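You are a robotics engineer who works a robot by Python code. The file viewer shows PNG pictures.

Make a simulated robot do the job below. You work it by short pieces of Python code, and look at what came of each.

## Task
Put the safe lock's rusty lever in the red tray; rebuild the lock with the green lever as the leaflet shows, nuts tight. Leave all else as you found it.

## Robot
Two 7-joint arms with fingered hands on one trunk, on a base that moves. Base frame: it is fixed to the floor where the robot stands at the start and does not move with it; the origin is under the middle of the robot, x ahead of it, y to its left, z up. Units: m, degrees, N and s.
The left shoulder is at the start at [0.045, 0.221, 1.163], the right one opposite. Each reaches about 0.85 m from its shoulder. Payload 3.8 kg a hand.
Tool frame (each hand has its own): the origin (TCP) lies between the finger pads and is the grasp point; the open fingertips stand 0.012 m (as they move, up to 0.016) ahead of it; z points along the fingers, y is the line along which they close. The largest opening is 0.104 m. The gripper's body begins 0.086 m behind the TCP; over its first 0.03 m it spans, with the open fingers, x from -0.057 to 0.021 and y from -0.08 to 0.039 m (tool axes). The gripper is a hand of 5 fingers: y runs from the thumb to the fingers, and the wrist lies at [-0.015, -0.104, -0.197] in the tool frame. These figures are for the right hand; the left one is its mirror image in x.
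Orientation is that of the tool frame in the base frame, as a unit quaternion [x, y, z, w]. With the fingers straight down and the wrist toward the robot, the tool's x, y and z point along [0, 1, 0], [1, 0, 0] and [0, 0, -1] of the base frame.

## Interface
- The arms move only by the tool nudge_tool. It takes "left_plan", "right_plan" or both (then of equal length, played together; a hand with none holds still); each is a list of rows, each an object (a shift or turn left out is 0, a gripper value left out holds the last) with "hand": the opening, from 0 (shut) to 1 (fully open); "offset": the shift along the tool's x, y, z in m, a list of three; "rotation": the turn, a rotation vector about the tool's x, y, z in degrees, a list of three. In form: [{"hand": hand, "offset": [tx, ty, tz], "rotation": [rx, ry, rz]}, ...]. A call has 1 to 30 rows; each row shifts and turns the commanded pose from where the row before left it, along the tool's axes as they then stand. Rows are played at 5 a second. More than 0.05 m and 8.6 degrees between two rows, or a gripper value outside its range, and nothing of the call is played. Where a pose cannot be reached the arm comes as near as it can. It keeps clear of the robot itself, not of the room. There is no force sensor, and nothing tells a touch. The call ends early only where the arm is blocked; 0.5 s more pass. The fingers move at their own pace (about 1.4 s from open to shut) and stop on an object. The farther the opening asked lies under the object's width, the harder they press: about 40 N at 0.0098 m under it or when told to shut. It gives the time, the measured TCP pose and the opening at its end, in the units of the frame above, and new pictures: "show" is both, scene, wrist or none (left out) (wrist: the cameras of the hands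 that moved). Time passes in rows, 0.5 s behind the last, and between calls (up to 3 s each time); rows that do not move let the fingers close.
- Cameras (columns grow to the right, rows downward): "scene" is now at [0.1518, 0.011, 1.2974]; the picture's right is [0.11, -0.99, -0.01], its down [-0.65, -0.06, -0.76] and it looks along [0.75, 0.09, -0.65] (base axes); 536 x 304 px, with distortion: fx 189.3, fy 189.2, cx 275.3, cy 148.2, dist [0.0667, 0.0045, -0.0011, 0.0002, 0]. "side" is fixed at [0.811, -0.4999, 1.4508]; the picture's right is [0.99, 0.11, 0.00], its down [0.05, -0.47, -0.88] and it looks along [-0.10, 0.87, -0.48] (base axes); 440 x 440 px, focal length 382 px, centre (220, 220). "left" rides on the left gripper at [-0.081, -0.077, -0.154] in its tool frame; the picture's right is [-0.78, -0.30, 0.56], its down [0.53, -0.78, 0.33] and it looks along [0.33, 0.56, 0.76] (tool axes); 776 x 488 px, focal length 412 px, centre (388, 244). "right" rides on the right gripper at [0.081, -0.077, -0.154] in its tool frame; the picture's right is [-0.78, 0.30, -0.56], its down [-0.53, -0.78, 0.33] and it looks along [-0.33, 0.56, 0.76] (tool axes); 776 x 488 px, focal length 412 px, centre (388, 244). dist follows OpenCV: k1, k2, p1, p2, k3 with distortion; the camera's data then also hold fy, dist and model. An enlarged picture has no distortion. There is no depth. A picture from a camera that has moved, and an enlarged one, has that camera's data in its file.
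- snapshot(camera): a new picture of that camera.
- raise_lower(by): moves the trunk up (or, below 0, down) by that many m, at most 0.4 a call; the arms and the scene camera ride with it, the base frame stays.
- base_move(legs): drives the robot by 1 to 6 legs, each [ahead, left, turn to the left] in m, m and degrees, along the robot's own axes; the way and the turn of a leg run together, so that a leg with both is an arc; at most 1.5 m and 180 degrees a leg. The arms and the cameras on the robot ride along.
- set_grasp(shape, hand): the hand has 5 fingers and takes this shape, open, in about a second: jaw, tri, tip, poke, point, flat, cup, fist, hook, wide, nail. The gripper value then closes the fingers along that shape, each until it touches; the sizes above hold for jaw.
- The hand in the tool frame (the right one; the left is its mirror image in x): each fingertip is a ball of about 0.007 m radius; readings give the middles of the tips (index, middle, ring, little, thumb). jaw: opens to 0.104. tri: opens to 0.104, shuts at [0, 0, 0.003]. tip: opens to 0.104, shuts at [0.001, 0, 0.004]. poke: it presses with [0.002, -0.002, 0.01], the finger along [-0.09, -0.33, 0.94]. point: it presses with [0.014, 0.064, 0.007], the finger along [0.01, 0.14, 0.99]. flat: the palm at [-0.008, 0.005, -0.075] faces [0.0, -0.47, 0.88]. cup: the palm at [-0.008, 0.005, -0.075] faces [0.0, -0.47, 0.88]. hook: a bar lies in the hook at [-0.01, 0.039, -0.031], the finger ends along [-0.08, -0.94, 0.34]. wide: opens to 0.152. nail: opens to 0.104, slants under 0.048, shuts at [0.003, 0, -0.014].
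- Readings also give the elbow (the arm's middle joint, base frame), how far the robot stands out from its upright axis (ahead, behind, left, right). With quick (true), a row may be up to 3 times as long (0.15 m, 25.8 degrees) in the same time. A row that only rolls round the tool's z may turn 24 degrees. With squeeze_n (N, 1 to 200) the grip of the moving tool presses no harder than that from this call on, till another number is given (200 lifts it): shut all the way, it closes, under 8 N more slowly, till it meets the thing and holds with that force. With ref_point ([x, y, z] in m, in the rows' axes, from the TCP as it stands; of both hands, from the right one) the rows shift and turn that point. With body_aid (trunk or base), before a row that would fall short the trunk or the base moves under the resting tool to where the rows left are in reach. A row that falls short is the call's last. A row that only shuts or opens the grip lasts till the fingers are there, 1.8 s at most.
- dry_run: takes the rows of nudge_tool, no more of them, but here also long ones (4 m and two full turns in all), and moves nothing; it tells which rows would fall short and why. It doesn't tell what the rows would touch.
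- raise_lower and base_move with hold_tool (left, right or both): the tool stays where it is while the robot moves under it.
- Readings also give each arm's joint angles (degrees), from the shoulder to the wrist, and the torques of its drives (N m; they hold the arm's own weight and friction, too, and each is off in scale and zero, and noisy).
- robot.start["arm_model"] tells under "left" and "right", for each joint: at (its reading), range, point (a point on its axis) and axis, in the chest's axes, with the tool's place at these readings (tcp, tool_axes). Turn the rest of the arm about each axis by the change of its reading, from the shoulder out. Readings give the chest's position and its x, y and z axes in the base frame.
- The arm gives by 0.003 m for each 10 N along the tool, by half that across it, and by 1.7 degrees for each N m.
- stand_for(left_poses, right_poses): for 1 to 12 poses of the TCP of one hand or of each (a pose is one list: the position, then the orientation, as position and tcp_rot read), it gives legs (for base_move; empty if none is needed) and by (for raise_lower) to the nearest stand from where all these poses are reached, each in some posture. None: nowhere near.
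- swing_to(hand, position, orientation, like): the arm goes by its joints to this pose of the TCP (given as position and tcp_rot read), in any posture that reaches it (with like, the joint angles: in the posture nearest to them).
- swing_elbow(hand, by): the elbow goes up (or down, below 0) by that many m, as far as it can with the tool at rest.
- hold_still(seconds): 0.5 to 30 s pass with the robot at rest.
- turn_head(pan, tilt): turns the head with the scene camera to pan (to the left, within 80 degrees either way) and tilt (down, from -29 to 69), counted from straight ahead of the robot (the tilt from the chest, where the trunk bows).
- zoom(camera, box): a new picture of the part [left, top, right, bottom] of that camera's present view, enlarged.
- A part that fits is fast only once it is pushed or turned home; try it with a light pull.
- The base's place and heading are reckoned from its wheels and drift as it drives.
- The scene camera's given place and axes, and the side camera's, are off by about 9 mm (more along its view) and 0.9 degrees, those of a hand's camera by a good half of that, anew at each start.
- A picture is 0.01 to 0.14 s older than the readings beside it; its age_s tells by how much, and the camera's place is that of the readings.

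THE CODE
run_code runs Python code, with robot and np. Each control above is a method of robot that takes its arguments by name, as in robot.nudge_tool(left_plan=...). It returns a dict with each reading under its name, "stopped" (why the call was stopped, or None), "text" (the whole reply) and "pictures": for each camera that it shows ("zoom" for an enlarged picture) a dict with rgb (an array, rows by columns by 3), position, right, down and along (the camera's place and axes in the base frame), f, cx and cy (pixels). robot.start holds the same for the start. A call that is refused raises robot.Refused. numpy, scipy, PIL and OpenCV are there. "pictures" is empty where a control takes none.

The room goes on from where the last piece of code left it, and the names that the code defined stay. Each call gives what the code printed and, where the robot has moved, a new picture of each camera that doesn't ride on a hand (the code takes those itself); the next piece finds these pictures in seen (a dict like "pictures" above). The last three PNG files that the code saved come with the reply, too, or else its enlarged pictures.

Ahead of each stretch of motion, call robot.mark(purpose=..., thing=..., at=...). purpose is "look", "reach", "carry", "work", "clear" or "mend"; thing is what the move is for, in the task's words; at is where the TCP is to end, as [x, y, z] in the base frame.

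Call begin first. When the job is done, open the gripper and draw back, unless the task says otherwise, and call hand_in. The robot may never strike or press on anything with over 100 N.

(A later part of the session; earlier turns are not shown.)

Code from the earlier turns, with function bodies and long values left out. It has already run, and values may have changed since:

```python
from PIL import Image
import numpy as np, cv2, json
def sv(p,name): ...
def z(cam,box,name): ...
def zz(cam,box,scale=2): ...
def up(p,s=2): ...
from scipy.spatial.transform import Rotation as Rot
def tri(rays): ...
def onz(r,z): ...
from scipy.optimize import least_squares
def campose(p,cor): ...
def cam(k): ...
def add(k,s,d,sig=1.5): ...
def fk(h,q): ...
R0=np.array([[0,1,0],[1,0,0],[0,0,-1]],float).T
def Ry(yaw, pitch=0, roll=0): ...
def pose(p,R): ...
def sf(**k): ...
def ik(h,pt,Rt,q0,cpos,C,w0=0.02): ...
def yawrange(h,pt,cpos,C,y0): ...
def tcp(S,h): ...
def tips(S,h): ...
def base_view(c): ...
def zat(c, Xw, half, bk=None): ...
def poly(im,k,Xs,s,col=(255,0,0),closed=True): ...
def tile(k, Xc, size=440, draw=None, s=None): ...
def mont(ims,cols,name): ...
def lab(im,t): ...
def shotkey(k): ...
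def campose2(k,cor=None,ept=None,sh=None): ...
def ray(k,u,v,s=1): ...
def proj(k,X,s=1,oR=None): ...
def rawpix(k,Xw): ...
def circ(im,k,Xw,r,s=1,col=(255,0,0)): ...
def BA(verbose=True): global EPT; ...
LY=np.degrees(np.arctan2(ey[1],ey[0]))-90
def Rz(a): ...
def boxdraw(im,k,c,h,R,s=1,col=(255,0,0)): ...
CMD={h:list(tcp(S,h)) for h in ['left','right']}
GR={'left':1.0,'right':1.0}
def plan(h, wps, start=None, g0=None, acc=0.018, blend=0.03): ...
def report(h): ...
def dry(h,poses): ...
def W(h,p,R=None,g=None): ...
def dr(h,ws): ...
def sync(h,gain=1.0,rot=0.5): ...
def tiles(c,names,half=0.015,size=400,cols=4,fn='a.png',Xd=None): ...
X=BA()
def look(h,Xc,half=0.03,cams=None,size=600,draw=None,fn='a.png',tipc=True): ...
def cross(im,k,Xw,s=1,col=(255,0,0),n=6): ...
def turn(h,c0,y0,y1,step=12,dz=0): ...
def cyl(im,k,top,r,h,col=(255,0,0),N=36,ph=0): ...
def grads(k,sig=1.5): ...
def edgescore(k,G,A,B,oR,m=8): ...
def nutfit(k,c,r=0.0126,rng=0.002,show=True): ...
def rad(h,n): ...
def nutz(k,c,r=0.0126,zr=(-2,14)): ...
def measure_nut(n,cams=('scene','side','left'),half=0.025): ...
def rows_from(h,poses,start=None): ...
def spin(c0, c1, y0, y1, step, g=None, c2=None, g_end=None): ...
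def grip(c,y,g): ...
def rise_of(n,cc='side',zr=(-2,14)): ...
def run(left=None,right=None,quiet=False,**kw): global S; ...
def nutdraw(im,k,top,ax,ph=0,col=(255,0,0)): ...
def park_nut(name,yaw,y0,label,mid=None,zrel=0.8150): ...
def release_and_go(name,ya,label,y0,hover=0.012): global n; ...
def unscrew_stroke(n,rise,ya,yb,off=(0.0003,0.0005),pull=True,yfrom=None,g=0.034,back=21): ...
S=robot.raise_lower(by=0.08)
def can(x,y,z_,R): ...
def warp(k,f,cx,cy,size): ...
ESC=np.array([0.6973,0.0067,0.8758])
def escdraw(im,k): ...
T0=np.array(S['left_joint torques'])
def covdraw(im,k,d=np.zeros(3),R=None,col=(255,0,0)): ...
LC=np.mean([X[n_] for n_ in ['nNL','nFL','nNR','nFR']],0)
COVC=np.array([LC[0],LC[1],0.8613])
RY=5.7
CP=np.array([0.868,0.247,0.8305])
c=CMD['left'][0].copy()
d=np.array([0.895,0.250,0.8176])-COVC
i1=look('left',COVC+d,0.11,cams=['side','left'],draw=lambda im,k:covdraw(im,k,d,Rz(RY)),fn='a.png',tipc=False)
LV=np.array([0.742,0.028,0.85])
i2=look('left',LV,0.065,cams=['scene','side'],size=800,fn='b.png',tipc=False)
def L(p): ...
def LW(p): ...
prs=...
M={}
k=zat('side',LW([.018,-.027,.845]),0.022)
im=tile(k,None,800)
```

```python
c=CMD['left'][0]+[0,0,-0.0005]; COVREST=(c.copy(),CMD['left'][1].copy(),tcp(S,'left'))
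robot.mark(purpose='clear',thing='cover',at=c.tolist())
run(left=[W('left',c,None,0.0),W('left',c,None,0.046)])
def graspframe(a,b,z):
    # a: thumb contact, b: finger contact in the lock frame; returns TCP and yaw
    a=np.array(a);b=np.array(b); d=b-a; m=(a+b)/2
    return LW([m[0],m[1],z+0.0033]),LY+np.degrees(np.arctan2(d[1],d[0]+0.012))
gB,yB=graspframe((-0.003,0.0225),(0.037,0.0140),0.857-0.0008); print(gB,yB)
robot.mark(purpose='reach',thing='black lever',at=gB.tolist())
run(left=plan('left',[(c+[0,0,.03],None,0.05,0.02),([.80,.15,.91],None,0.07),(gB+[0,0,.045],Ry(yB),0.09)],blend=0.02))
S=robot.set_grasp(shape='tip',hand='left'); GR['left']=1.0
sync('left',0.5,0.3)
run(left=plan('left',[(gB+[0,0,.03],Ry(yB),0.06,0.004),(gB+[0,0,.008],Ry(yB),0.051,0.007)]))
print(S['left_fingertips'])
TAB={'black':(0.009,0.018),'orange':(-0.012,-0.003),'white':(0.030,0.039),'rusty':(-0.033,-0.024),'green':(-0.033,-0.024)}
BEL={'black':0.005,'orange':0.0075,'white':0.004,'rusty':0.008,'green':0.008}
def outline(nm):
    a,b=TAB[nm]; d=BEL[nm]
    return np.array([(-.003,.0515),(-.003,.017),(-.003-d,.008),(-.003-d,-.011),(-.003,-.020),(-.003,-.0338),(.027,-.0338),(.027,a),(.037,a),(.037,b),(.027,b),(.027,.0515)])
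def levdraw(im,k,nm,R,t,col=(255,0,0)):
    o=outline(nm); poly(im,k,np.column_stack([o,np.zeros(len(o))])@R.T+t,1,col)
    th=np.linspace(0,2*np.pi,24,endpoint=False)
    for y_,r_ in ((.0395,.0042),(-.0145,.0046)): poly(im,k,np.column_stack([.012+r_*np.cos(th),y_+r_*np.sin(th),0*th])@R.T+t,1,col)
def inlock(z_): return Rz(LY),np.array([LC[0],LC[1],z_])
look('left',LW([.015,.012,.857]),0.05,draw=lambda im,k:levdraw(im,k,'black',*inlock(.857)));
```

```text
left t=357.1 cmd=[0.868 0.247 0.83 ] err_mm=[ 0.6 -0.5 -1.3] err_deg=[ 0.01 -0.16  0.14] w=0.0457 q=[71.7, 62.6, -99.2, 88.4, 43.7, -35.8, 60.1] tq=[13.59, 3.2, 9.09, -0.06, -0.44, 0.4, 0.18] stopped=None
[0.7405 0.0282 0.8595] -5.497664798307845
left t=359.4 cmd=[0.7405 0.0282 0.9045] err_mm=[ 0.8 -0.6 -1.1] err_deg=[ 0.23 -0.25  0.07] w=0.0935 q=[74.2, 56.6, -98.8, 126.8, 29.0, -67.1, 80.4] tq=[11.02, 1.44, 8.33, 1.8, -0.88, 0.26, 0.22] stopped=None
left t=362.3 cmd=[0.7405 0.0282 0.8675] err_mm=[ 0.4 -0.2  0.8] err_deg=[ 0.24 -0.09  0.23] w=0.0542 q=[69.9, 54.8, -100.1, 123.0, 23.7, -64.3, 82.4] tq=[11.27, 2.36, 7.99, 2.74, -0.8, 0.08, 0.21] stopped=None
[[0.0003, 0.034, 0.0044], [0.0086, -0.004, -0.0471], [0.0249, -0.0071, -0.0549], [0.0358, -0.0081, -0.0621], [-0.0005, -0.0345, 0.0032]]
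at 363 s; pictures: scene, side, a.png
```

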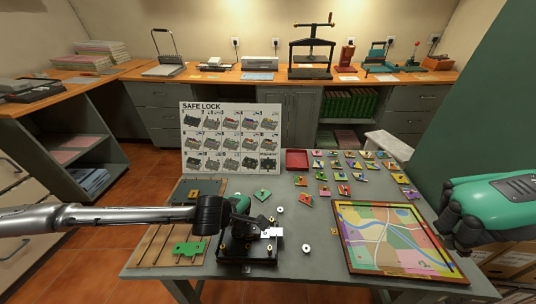

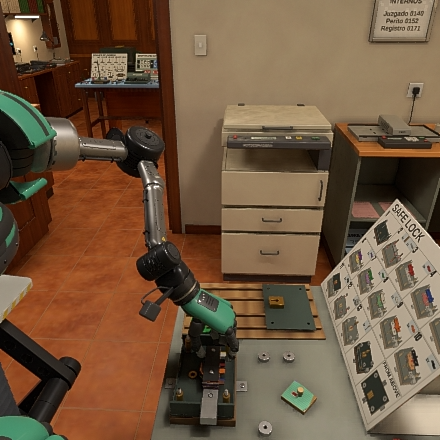

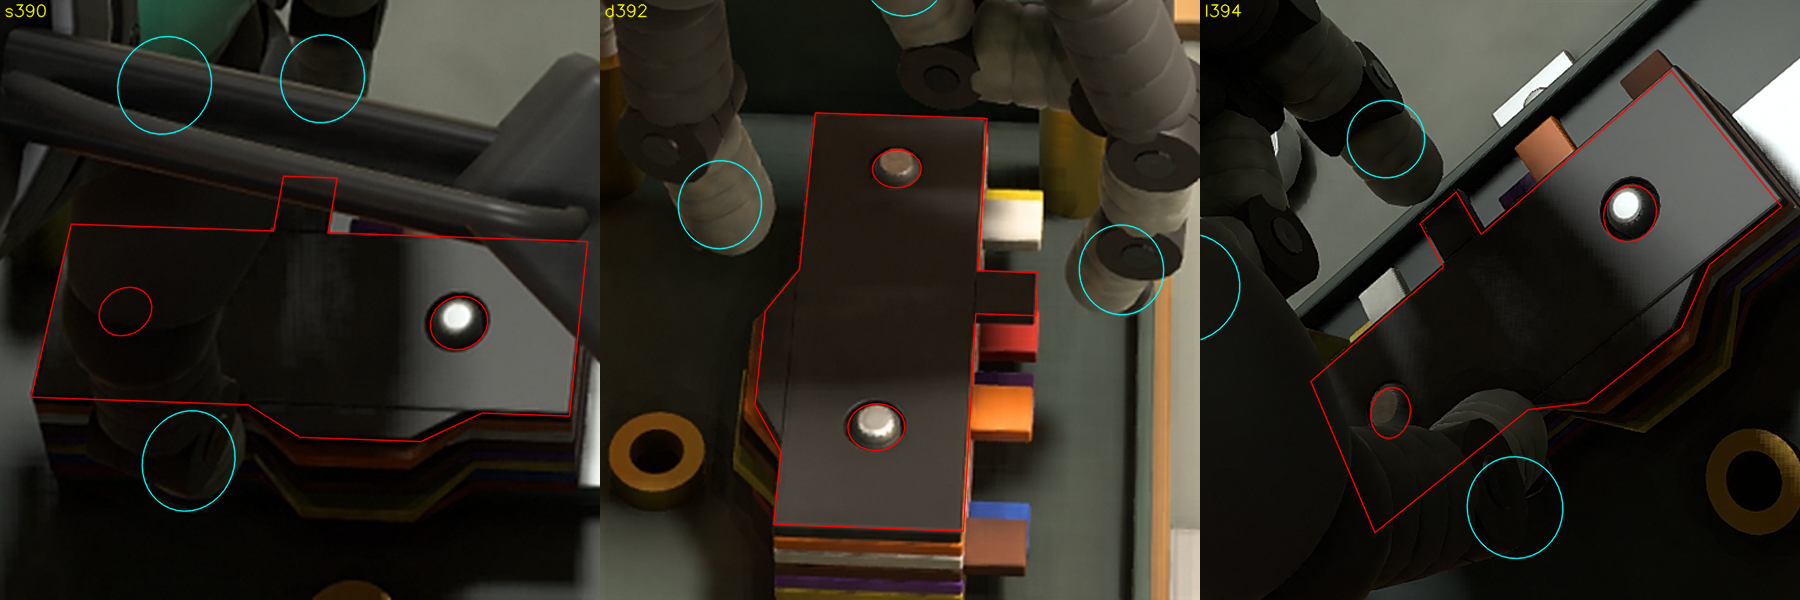

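```python
c=gB+[-.0002,0,-.0003]
run(left=plan('left',[(c,Ry(yB),0.047,0.004)])+[W('left',c,Ry(yB),0.0)],squeeze_n=4)
print(S['left_fingertips'],[L(t_) for t_ in tips(S,'left')[[0,4]]])
look('left',LW([.015,.012,.857]),0.045,cams=['side','left'],size=800,draw=lambda im,k:levdraw(im,k,'black',*inlock(.857)));
```

```text
left t=366.9 cmd=[0.7403 0.0282 0.8592] err_mm=[-0.3  0.5  2.2] err_deg=[ 0.24 -0.09  0.23] w=0.0363 q=[68.9, 54.5, -100.4, 122.1, 22.6, -63.6, 82.8] tq=[11.77, 1.77, 8.32, 2.41, -0.81, 0.12, 0.15] stopped=None
[[-0.0004, 0.0253, 0.0035], [0.0096, -0.0022, -0.0518], [0.0244, -0.0071, -0.0599], [0.0363, -0.0074, -0.0652], [-0.0006, -0.0256, 0.0032]] [array([0.0415, 0.0144, 0.8579]), array([-0.0088,  0.0222,  0.8582])]
at 367 s; pictures: scene, side, a.png
```

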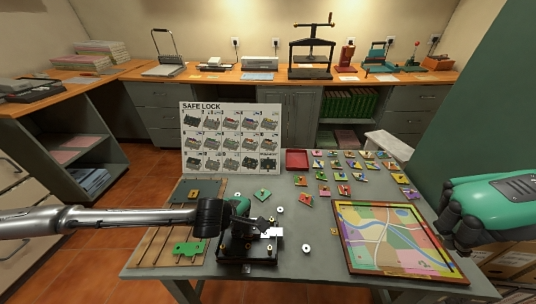

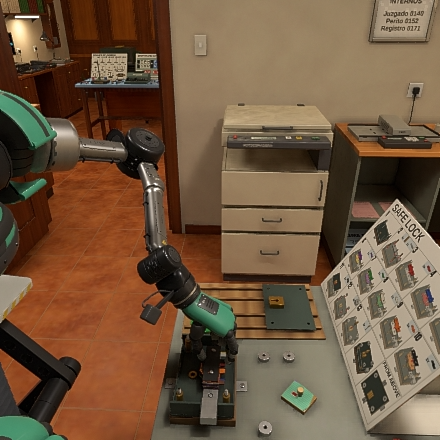

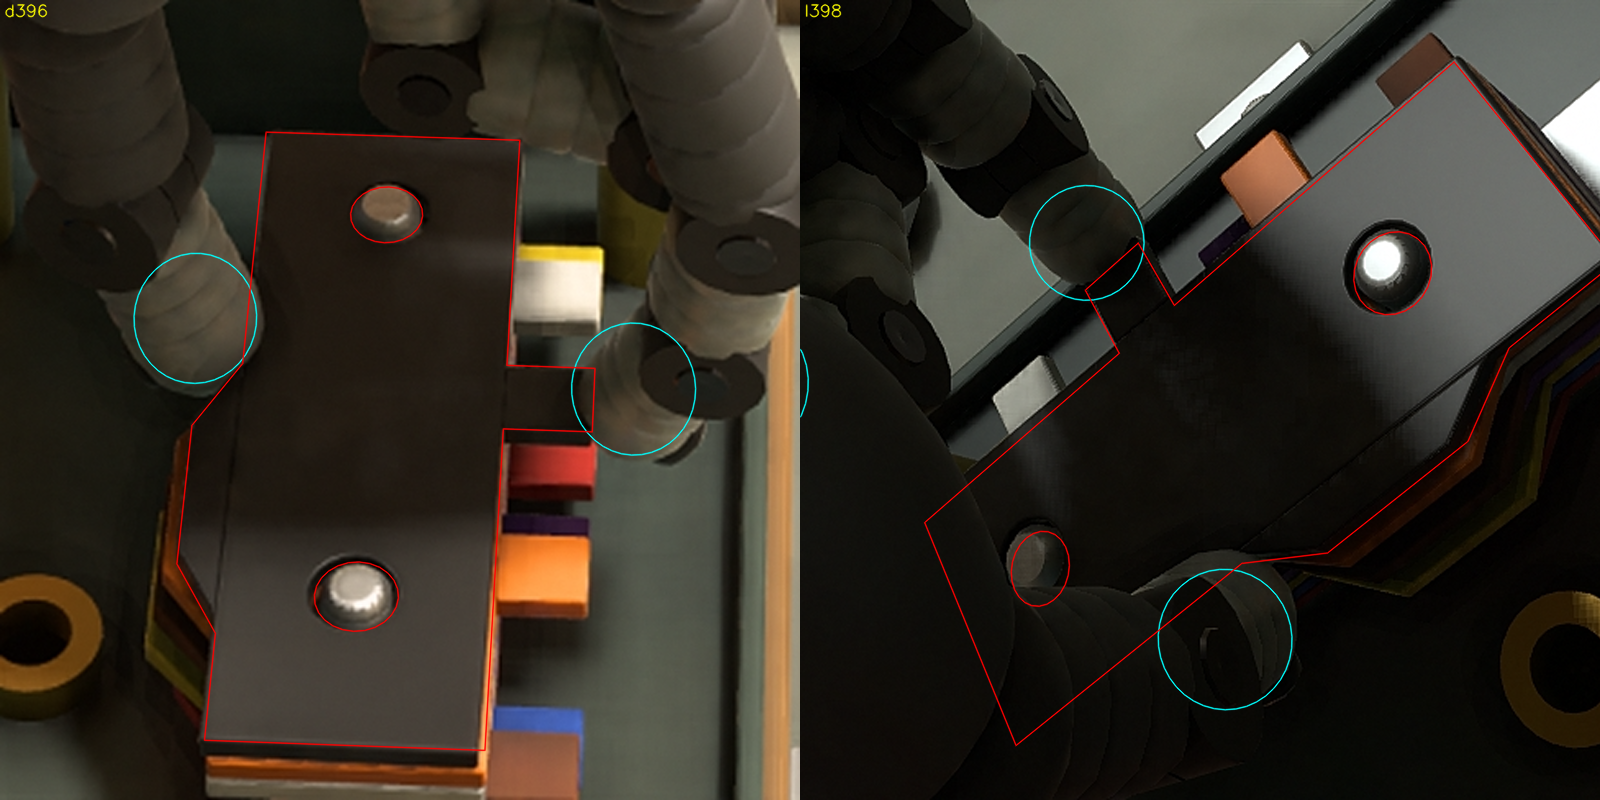

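```python
robot.mark(purpose='carry',thing='black lever',at=[0.765,0.19,0.82])
run(left=plan('left',[(c+[0,0,.011],None,None,0.004)]))
print(S['left_fingertips'])
look('left',LW([.015,.012,.862]),0.045,cams=['side','left'],size=800,draw=lambda im,k:levdraw(im,k,'black',*inlock(.867)),tipc=False);
```

```text
left t=368.4 cmd=[0.7403 0.0282 0.8702] err_mm=[ 0.5  0.1 -0.5] err_deg=[ 0.24 -0.09  0.23] w=0.028 q=[69.8, 55.3, -99.6, 123.4, 24.0, -64.5, 82.0] tq=[11.4, 1.6, 8.27, 2.22, -0.74, 0.19, 0.17] stopped=None
[[-0.0004, 0.0182, 0.003], [0.0088, -0.0032, -0.0543], [0.0253, -0.0056, -0.0617], [0.0368, -0.0072, -0.0666], [-0.0002, -0.0185, 0.0021]]
at 369 s; pictures: scene, side, a.png
```

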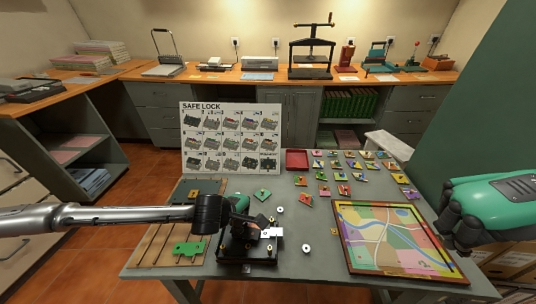

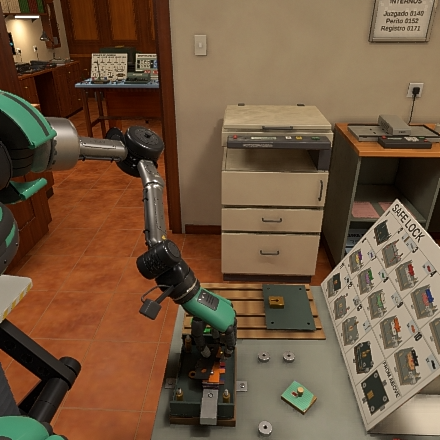

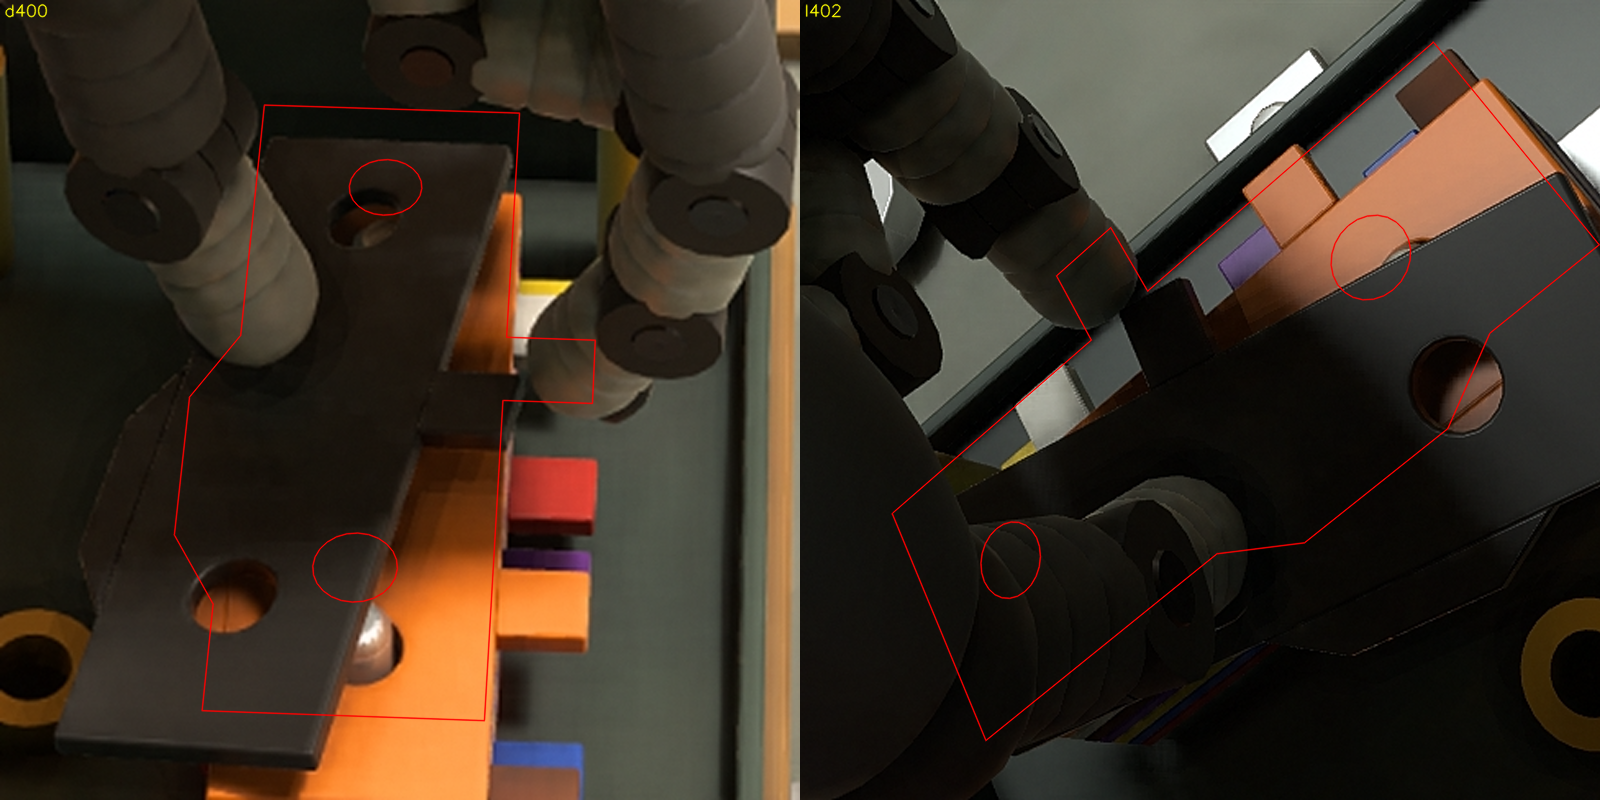

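```python
robot.mark(purpose='mend',thing='black lever',at=(c+[0,0,.03]).tolist())
run(left=plan('left',[(c+[0,0,.018],None,0.025,0.005),(c+[-.005,0,.035],None,0.05,0.008)]))
look('left',LW([.008,.010,.858]),0.055,cams=['side','left'],size=800,tipc=False);
```

```text
left t=370.0 cmd=[0.7353 0.0282 0.8942] err_mm=[0.  0.9 0.1] err_deg=[ 0.24 -0.09  0.23] w=0.0456 q=[73.3, 56.9, -99.7, 127.1, 27.2, -66.6, 81.5] tq=[11.36, 2.0, 8.25, 2.12, -0.72, 0.22, 0.14] stopped=None
at 370 s; pictures: scene, side, a.png
```

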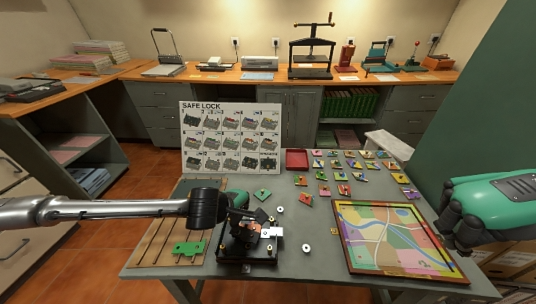

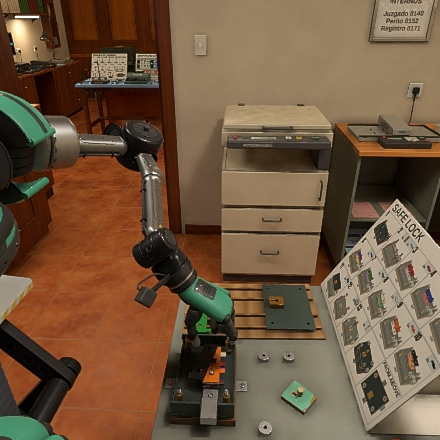

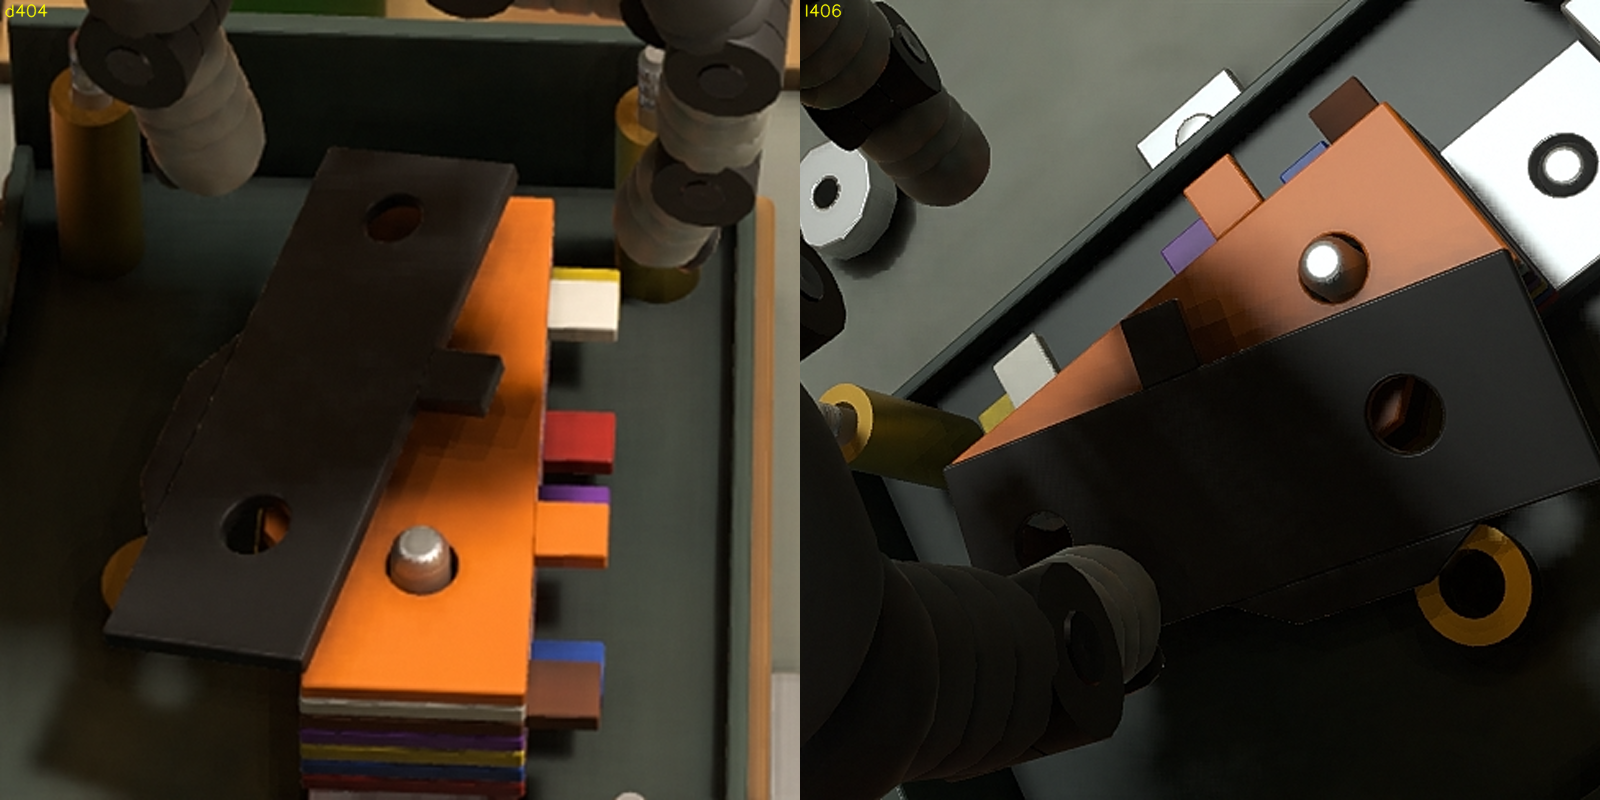

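```python
def posefit(obs,R0_,t0,prior=None):
    # obs: (model point, picture, u, v)
    def f(x):
        R=Rot.from_rotvec(x[:3]).as_matrix()@R0_
        r=[proj(k,R@np.array(m,float)+t0+x[3:])-[u,v] for m,k,u,v in obs]
        return np.concatenate(r)
    s=least_squares(f,np.zeros(6),x_scale=[.01]*3+[.001]*3); print('res',np.round(s.fun))
    return Rot.from_rotvec(s.x[:3]).as_matrix()@R0_,t0+s.x[3:]
HL,HR=(.012,.0395,0),(.012,-.0145,0)
Rb,tb=posefit([((-.003,.0515,0),'d404',330,149),((.027,.0515,0),'d404',516,164),((.027,-.0338,0),'d404',303,660),((-.003,-.0338,0),'d404',106,627),(HL,'d404',395,218),(HR,'d404',256,524),((.037,.018,0),'d404',503,357),((.037,.009,0),'d404',487,403),
 ((.027,.0515,0),'l406',148,468),((.027,-.0338,0),'l406',706,251),(HL,'l406',243,538),(HR,'l406',605,414),((.037,.018,0),'l406',321,323),((.037,.009,0),'l406',377,299)],*inlock(.86))
print(Rot.from_matrix(Rz(-LY)@Rb).as_euler('ZYX',degrees=True)); print([L(Rb@np.array([*o,0])+tb) for o in outline('black')])
S=robot.set_grasp(shape='nail',hand='left'); GR['left']=1.0; print(S['left_fingertips'],S['left_gripper_width'])
run(left=[W('left',CMD['left'][0],None,0.042)]); print(S['left_fingertips'])
look('left',tcp(S,'left')[0],0.045,cams=['side','left'],size=800);
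```

```text
res [ 1. -1.  2.  3. -1. -1. -4.  2. -0.  3. -1.  2.  0.  1. -6.  6. -8. -0. -4. -4. -1.  7. -0.  1. -3. -3. -3. -2.]
[-17.4457 -12.333    3.4711]
[array([-0.0058,  0.0558,  0.8582]), array([-0.0157,  0.0228,  0.8561]), array([-0.0229,  0.0157,  0.8545]), array([-0.0283, -0.0025,  0.8534]), array([-0.0263, -0.0126,  0.854 ]), array([-0.0302, -0.0258,  0.8531]), array([-0.0023, -0.0346,  0.8595]), array([0.01  , 0.0064, 0.8621]), array([0.0193, 0.0034, 0.8642]), array([0.0219, 0.012 , 0.8647]), array([0.0126, 0.015 , 0.8626]), array([0.0222, 0.047 , 0.8646])]
[[0.0001, 0.055, 0.0023], [0.0094, -0.003, -0.0475], [0.0252, -0.0067, -0.0546], [0.036, -0.0077, -0.0612], [0.0001, -0.059, 0.002]] 0.0958
left t=374.8 cmd=[0.7353 0.0282 0.8942] err_mm=[ 0.   1.  -0.1] err_deg=[ 0.24 -0.09  0.23] w=0.0429 q=[73.3, 56.9, -99.8, 127.1, 27.2, -66.6, 81.5] tq=[11.42, 1.81, 8.32, 2.25, -0.79, 0.17, 0.17] stopped=None
[[-0.0013, 0.0278, -0.0136], [0.0091, -0.004, -0.0469], [0.0252, -0.0067, -0.0546], [0.036, -0.0077, -0.0612], [-0.0008, -0.0276, -0.0148]]
at 375 s; pictures: scene, side, a.png
```

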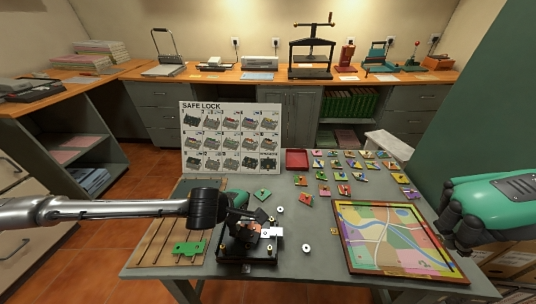

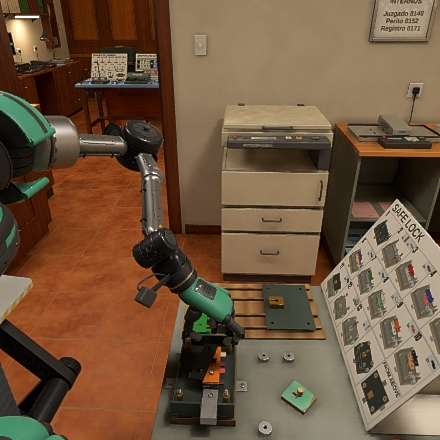

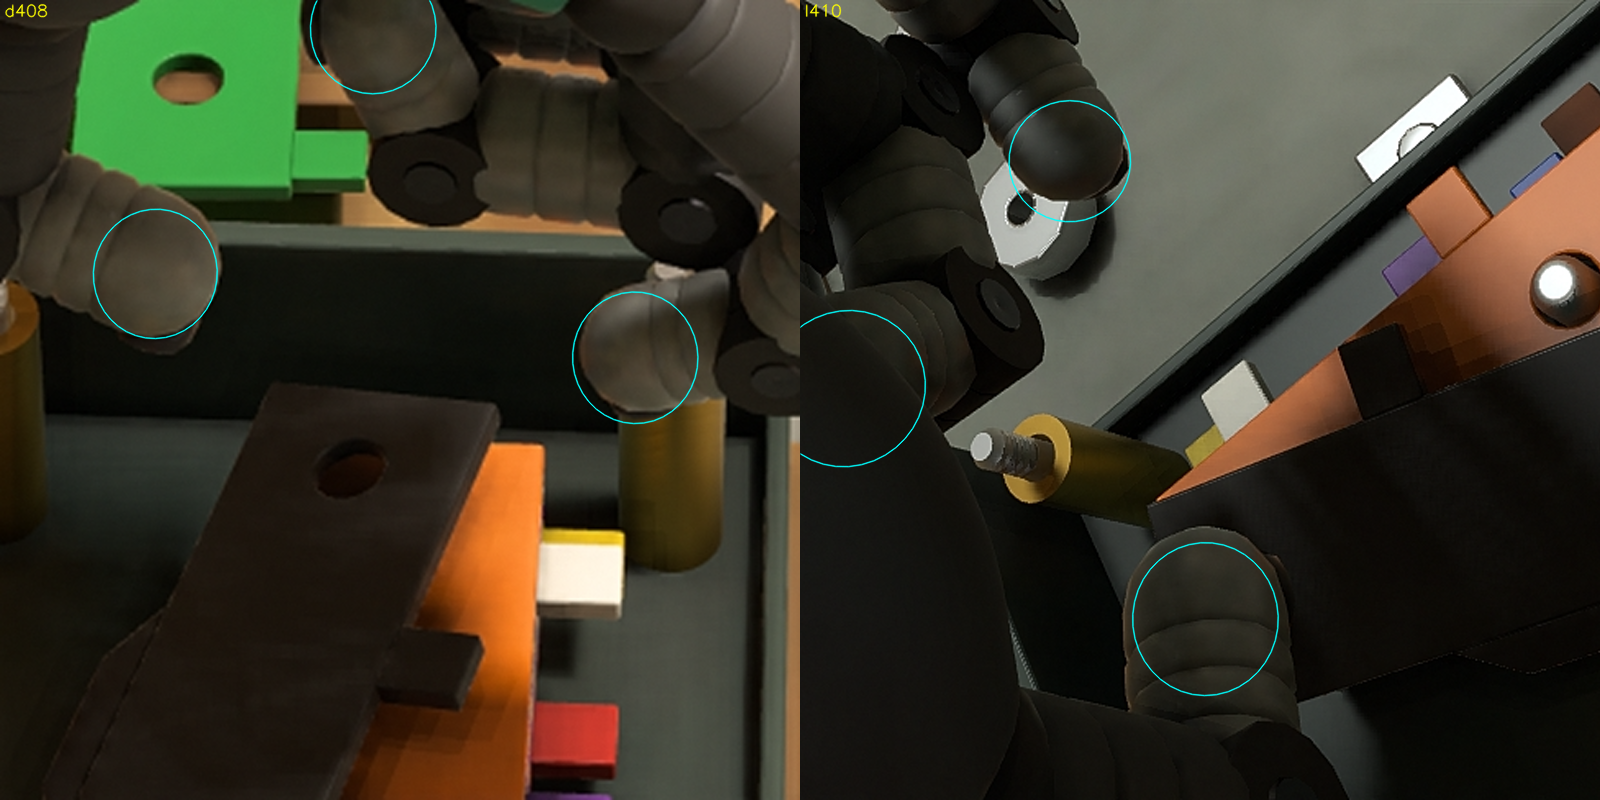

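```python
T=tips(S,'left'); ims=[]
for cc in ['side','scene','left']:
    bk=base_view(cc)
    for i in (4,0):
        k=zat(cc,T[i],0.016,bk); im=tile(k,T[i],500); im=np.clip((im/255.)**0.6*300,0,255).astype(np.uint8); ims.append(lab(im,k+' '+str(np.round(proj(k,T[i])))))
mont([ims[i] for i in (0,2,4,1,3,5)],3,'a.png')
```

```text
at 378 s; pictures: a.png
```

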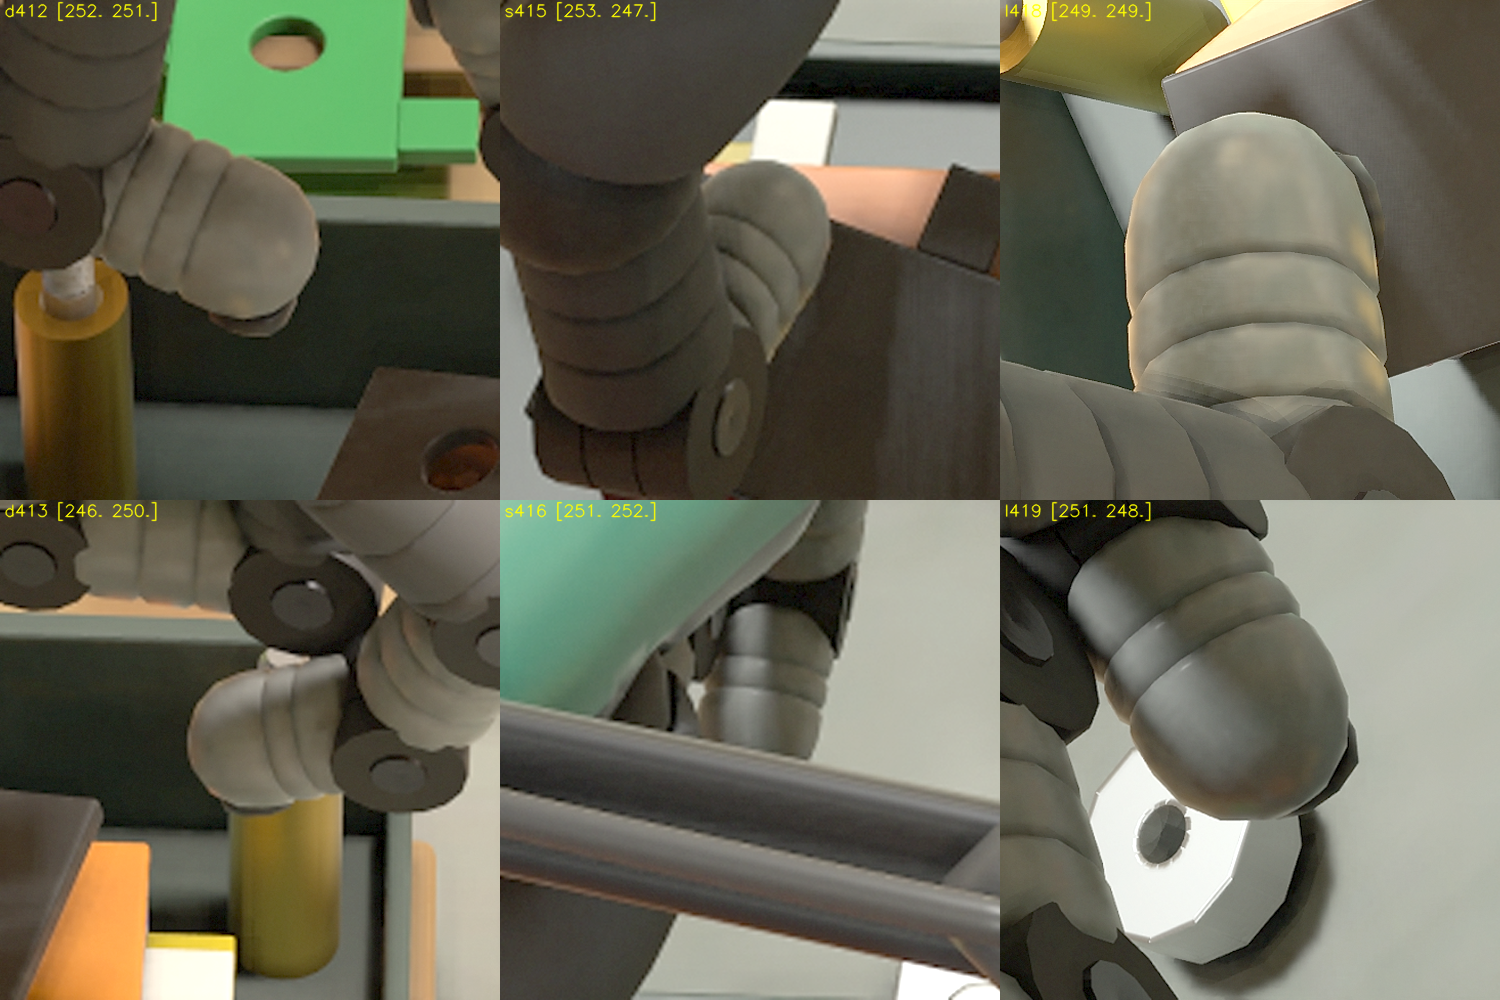

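```python
def nailpose(R,t,xm,ym,ztop=-0.0104):
    Rt=R@R0; return R@np.array([xm,ym,0])+t-Rt@np.array([-0.0005,0,ztop]),Rt
gp_,Rg=nailpose(Rb,tb,0.0095,0.001); print(gp_)
robot.mark(purpose='mend',thing='black lever',at=gp_.tolist())
run(left=plan('left',[(gp_-0.02*Rg[:,2],Rg,0.044,0.02),(gp_,Rg,0.044,0.005)],blend=0.008))
def tips_in(R,t,h='left'): print('tips in lever frame',np.round((tips(S,h)[[0,4]]-t)@R*1000,1))
tips_in(Rb,tb)
look('left',Rb@np.array([.0095,0,0])+tb,0.04,cams=['side','left'],size=800,draw=lambda im,k:levdraw(im,k,'black',Rb,tb));
```

```text
[0.7183 0.0127 0.8478]
left t=380.2 cmd=[0.7183 0.0127 0.8478] err_mm=[ 0.8 -0.3 -0.7] err_deg=[-0.26  0.26  0.27] w=0.0441 q=[62.9, 55.7, -105.4, 126.7, -2.9, -63.0, 89.1] tq=[9.92, 1.96, 7.4, 3.46, -1.01, 0.1, 0.22] stopped=None
tips in lever frame [[ 38.4   0.7   2.5]
 [-20.1   0.2   4.7]]
at 380 s; pictures: scene, side, a.png
```

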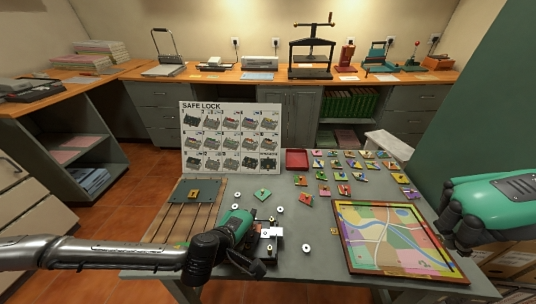

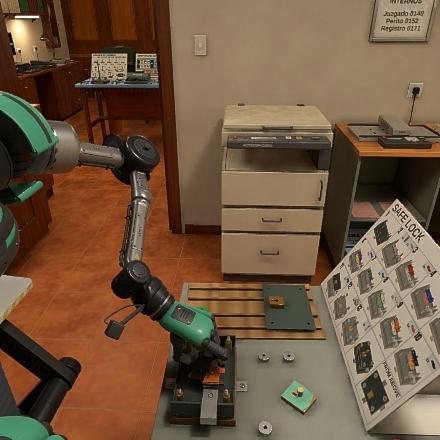

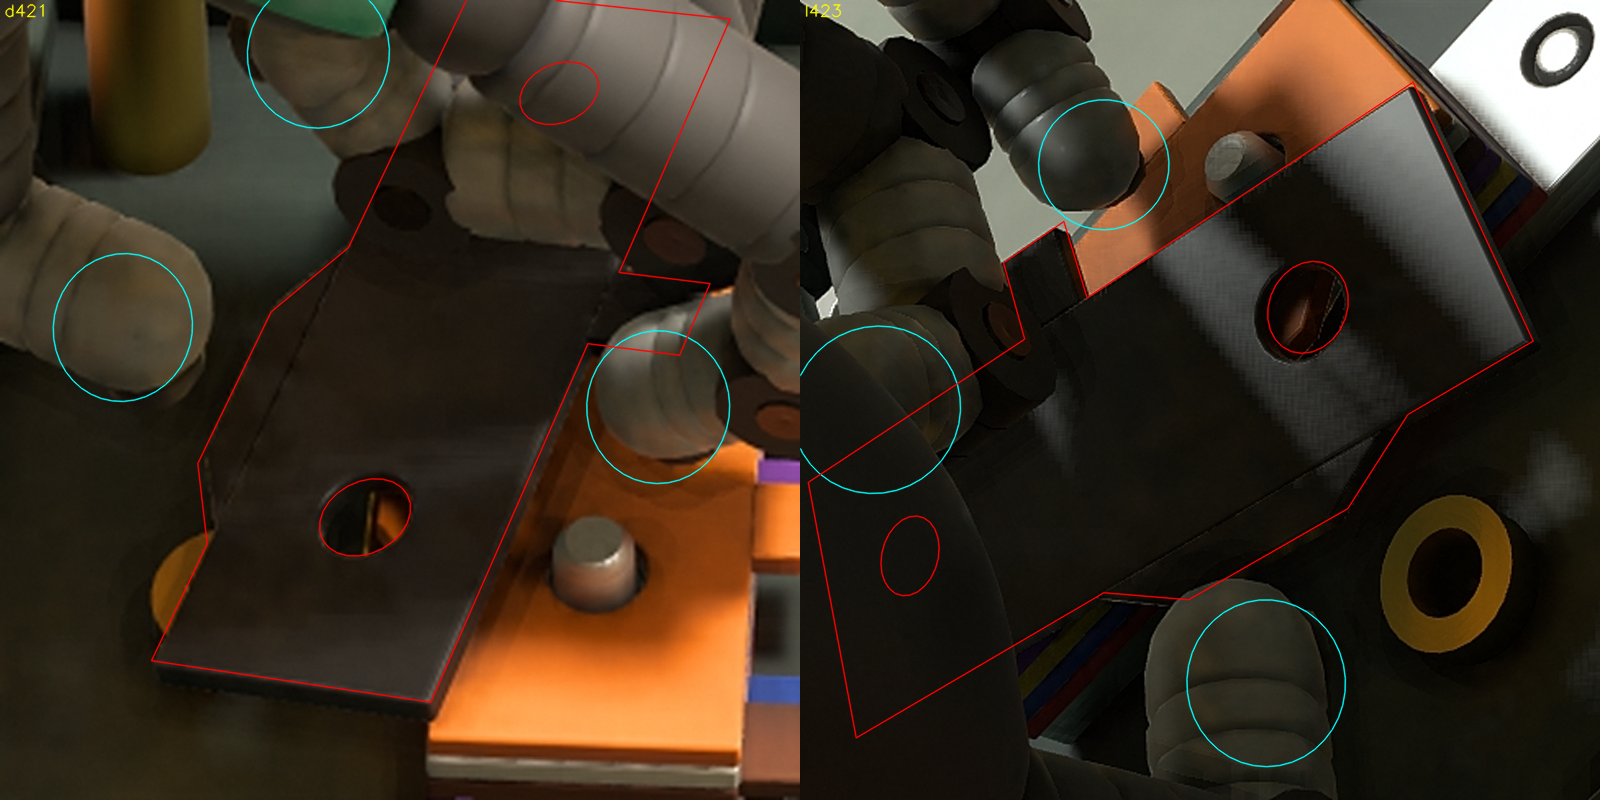

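```python
r=robot.snapshot(camera='left'); print([k for k in r if k not in('text','pictures')]); print(r['text'][:600])
for a,b in [((140,313),(432,668)),((665,387),(274,146))]:
    p,e=tri([ray('d421',*a),ray('l423',*b)]); pt,Rt=tcp(S,'left'); print((p-tb)@Rb*1000,e,'tool',(p-pt)@Rt*1000)
print(S['left_fingertips'])
```

```text
['stopped', 'taken']
taken
[-18.1608   1.6833   5.9903] [0.0005041782962971483, 0.0005041782962970093] tool [  0.4108 -28.3959 -17.0953]
[40.0075  1.0966  5.6973] [0.0004806949456007157, 0.0004806949456006086] tool [ -0.4994  29.7689 -17.0127]
[[-0.0009, 0.0282, -0.0138], [0.0091, -0.004, -0.0469], [0.0252, -0.0067, -0.0546], [0.036, -0.0077, -0.0612], [-0.0011, -0.0303, -0.0158]]
at 382 s; pictures: none, as the robot has not moved
```

```python
c=gp_+Rb@np.array([-.0012,0,-.0021])
run(left=[W('left',c,Rg,None),W('left',c,Rg,None),W('left',c,Rg,0.0)],squeeze_n=5)
tips_in(Rb,tb); print(S['left_fingertips'])
look('left',Rb@np.array([.0095,0,0])+tb,0.04,cams=['side','left'],size=800,draw=lambda im,k:levdraw(im,k,'black',Rb,tb));
```

```text
left t=386.5 cmd=[0.7176 0.013  0.8454] err_mm=[-0.4  1.3  1.3] err_deg=[-0.26  0.26  0.27] w=0.0293 q=[63.8, 55.4, -106.7, 126.7, -3.3, -63.1, 90.1] tq=[10.24, 2.68, 6.96, 3.22, -0.81, 0.07, 0.16] stopped=None
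tips in lever frame [[ 28.7   1.2   2.8]
 [-16.3   1.7   2.6]]
[[-0.0017, 0.0208, -0.0141], [0.0092, -0.0043, -0.0522], [0.0249, -0.0068, -0.0592], [0.0358, -0.0082, -0.0664], [-0.001, -0.0242, -0.0137]]
at 387 s; pictures: scene, side, a.png
```

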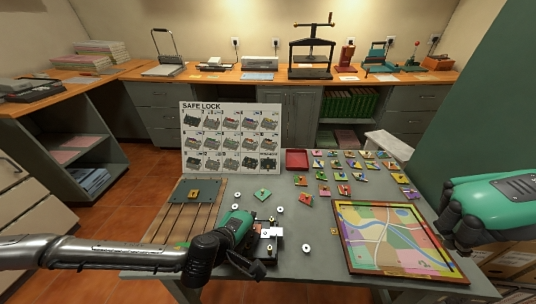

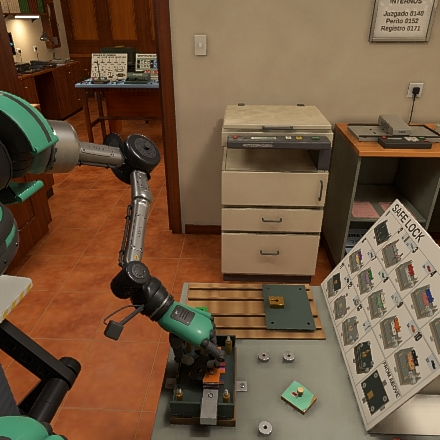

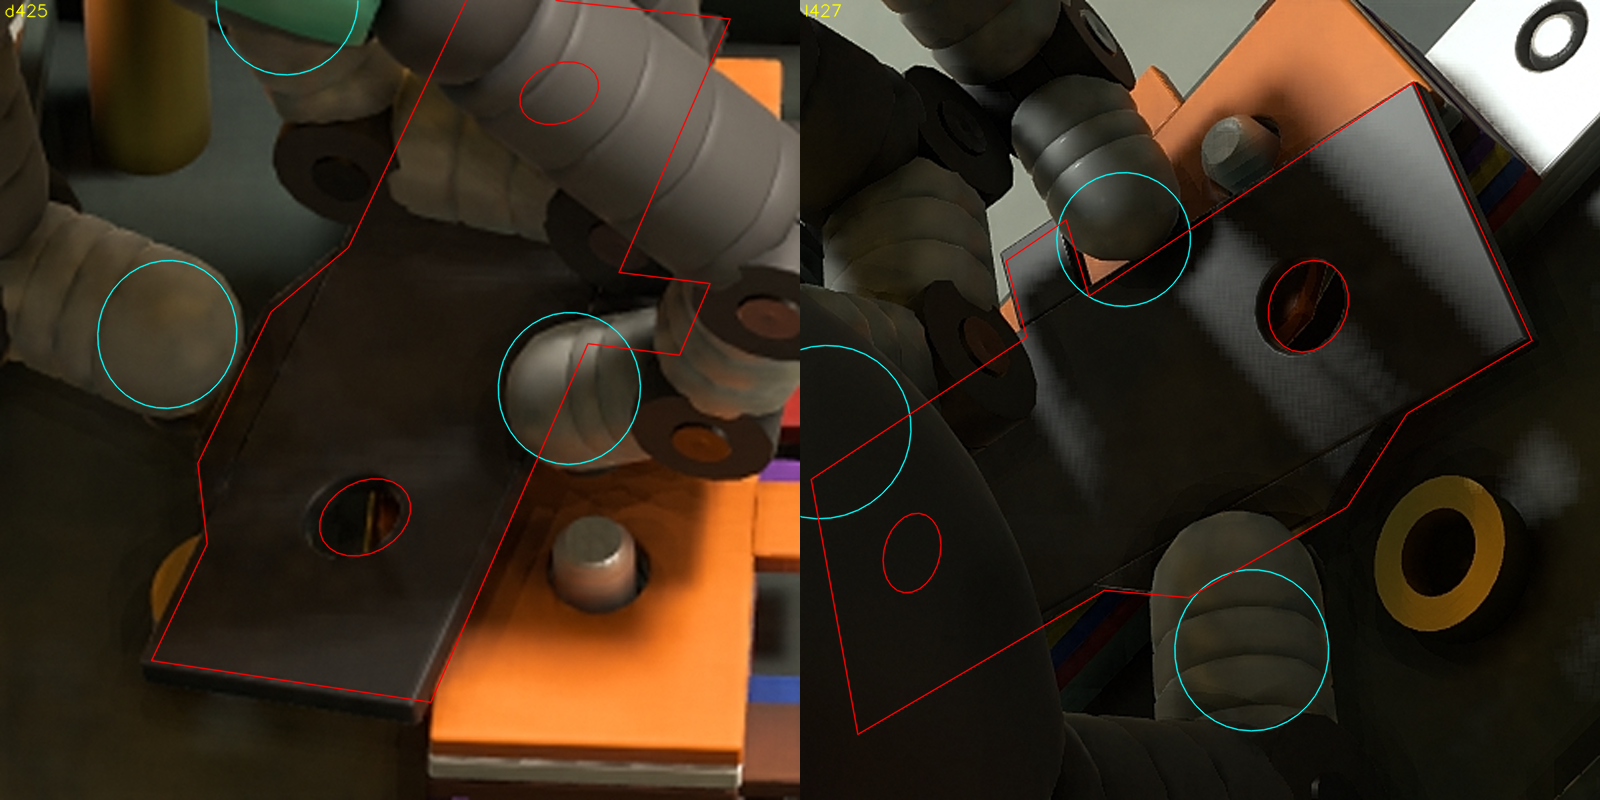

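```python
S=robot.hold_still(seconds=0.5); report('left'); tips_in(Rb,tb)
T=tips(S,'left'); ims=[]
for cc in ['side','left']:
    bk=base_view(cc)
    for i in (4,0):
        k=zat(cc,T[i],0.016,bk); im=tile(k,T[i],500); im=np.clip((im/255.)**0.6*300,0,255).astype(np.uint8); ims.append(lab(im,k+' '+str(np.round(proj(k,T[i])))))
mont(ims,2,'a.png')
```

```text
left t=389.3 cmd=[0.7176 0.013  0.8454] err_mm=[-0.4  1.3  1.3] err_deg=[-0.26  0.26  0.27] w=0.0291 q=[63.8, 55.4, -106.7, 126.7, -3.2, -63.1, 90.1] tq=[9.85, 2.25, 6.8, 3.08, -0.79, 0.05, 0.16] stopped=None
tips in lever frame [[ 28.7   1.2   2.8]
 [-16.3   1.7   2.6]]
at 390 s; pictures: scene, side, a.png
```

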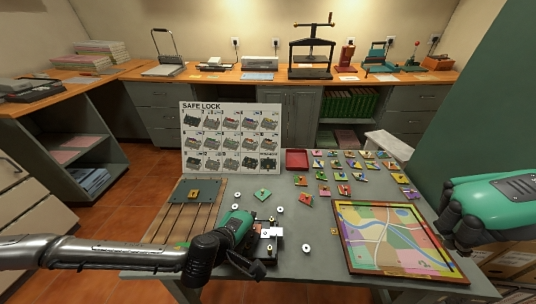

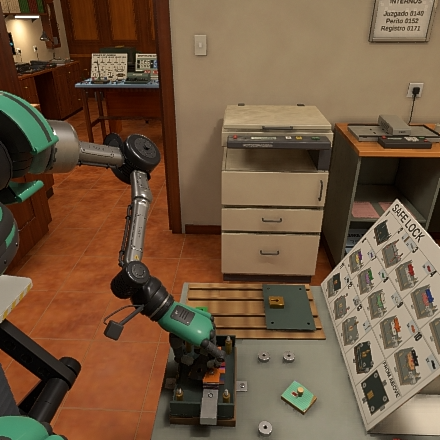

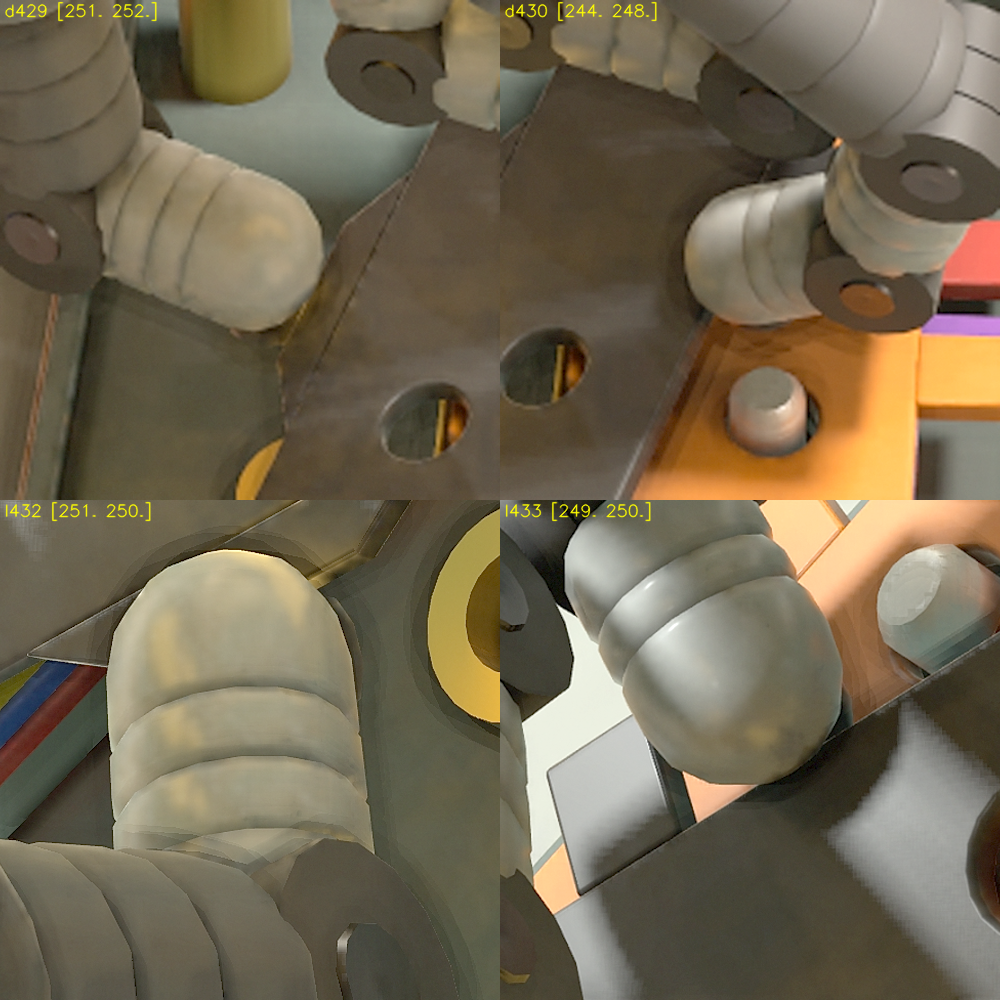

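```python
pt,Rt=tcp(S,'left'); Rin=Rt.T@Rb; tin=Rt.T@(tb+Rb@[-.001,0,0]-pt)
run(left=plan('left',[(c+[0,0,.006],Rg,None,0.003),(c+[0,0,.012],Rg,None,0.004)]))
pt,Rt=tcp(S,'left'); R_,t_=Rt@Rin,pt+Rt@tin; tips_in(R_,t_)
look('left',R_@np.array([.0095,0.008,0])+t_,0.05,cams=['side','left'],size=800,draw=lambda im,k:levdraw(im,k,'black',R_,t_),tipc=False);
```

```text
left t=392.9 cmd=[0.7176 0.013  0.8574] err_mm=[-0.2  0.2 -0.8] err_deg=[-0.18  0.33  0.28] w=0.0286 q=[64.6, 56.3, -106.0, 128.3, -1.7, -63.8, 88.9] tq=[10.72, 2.37, 7.58, 3.82, -0.92, 0.02, 0.13] stopped=None
tips in lever frame [[ 30.    1.6   1.4]
 [-15.3   1.7   2.6]]
at 393 s; pictures: scene, side, a.png
```

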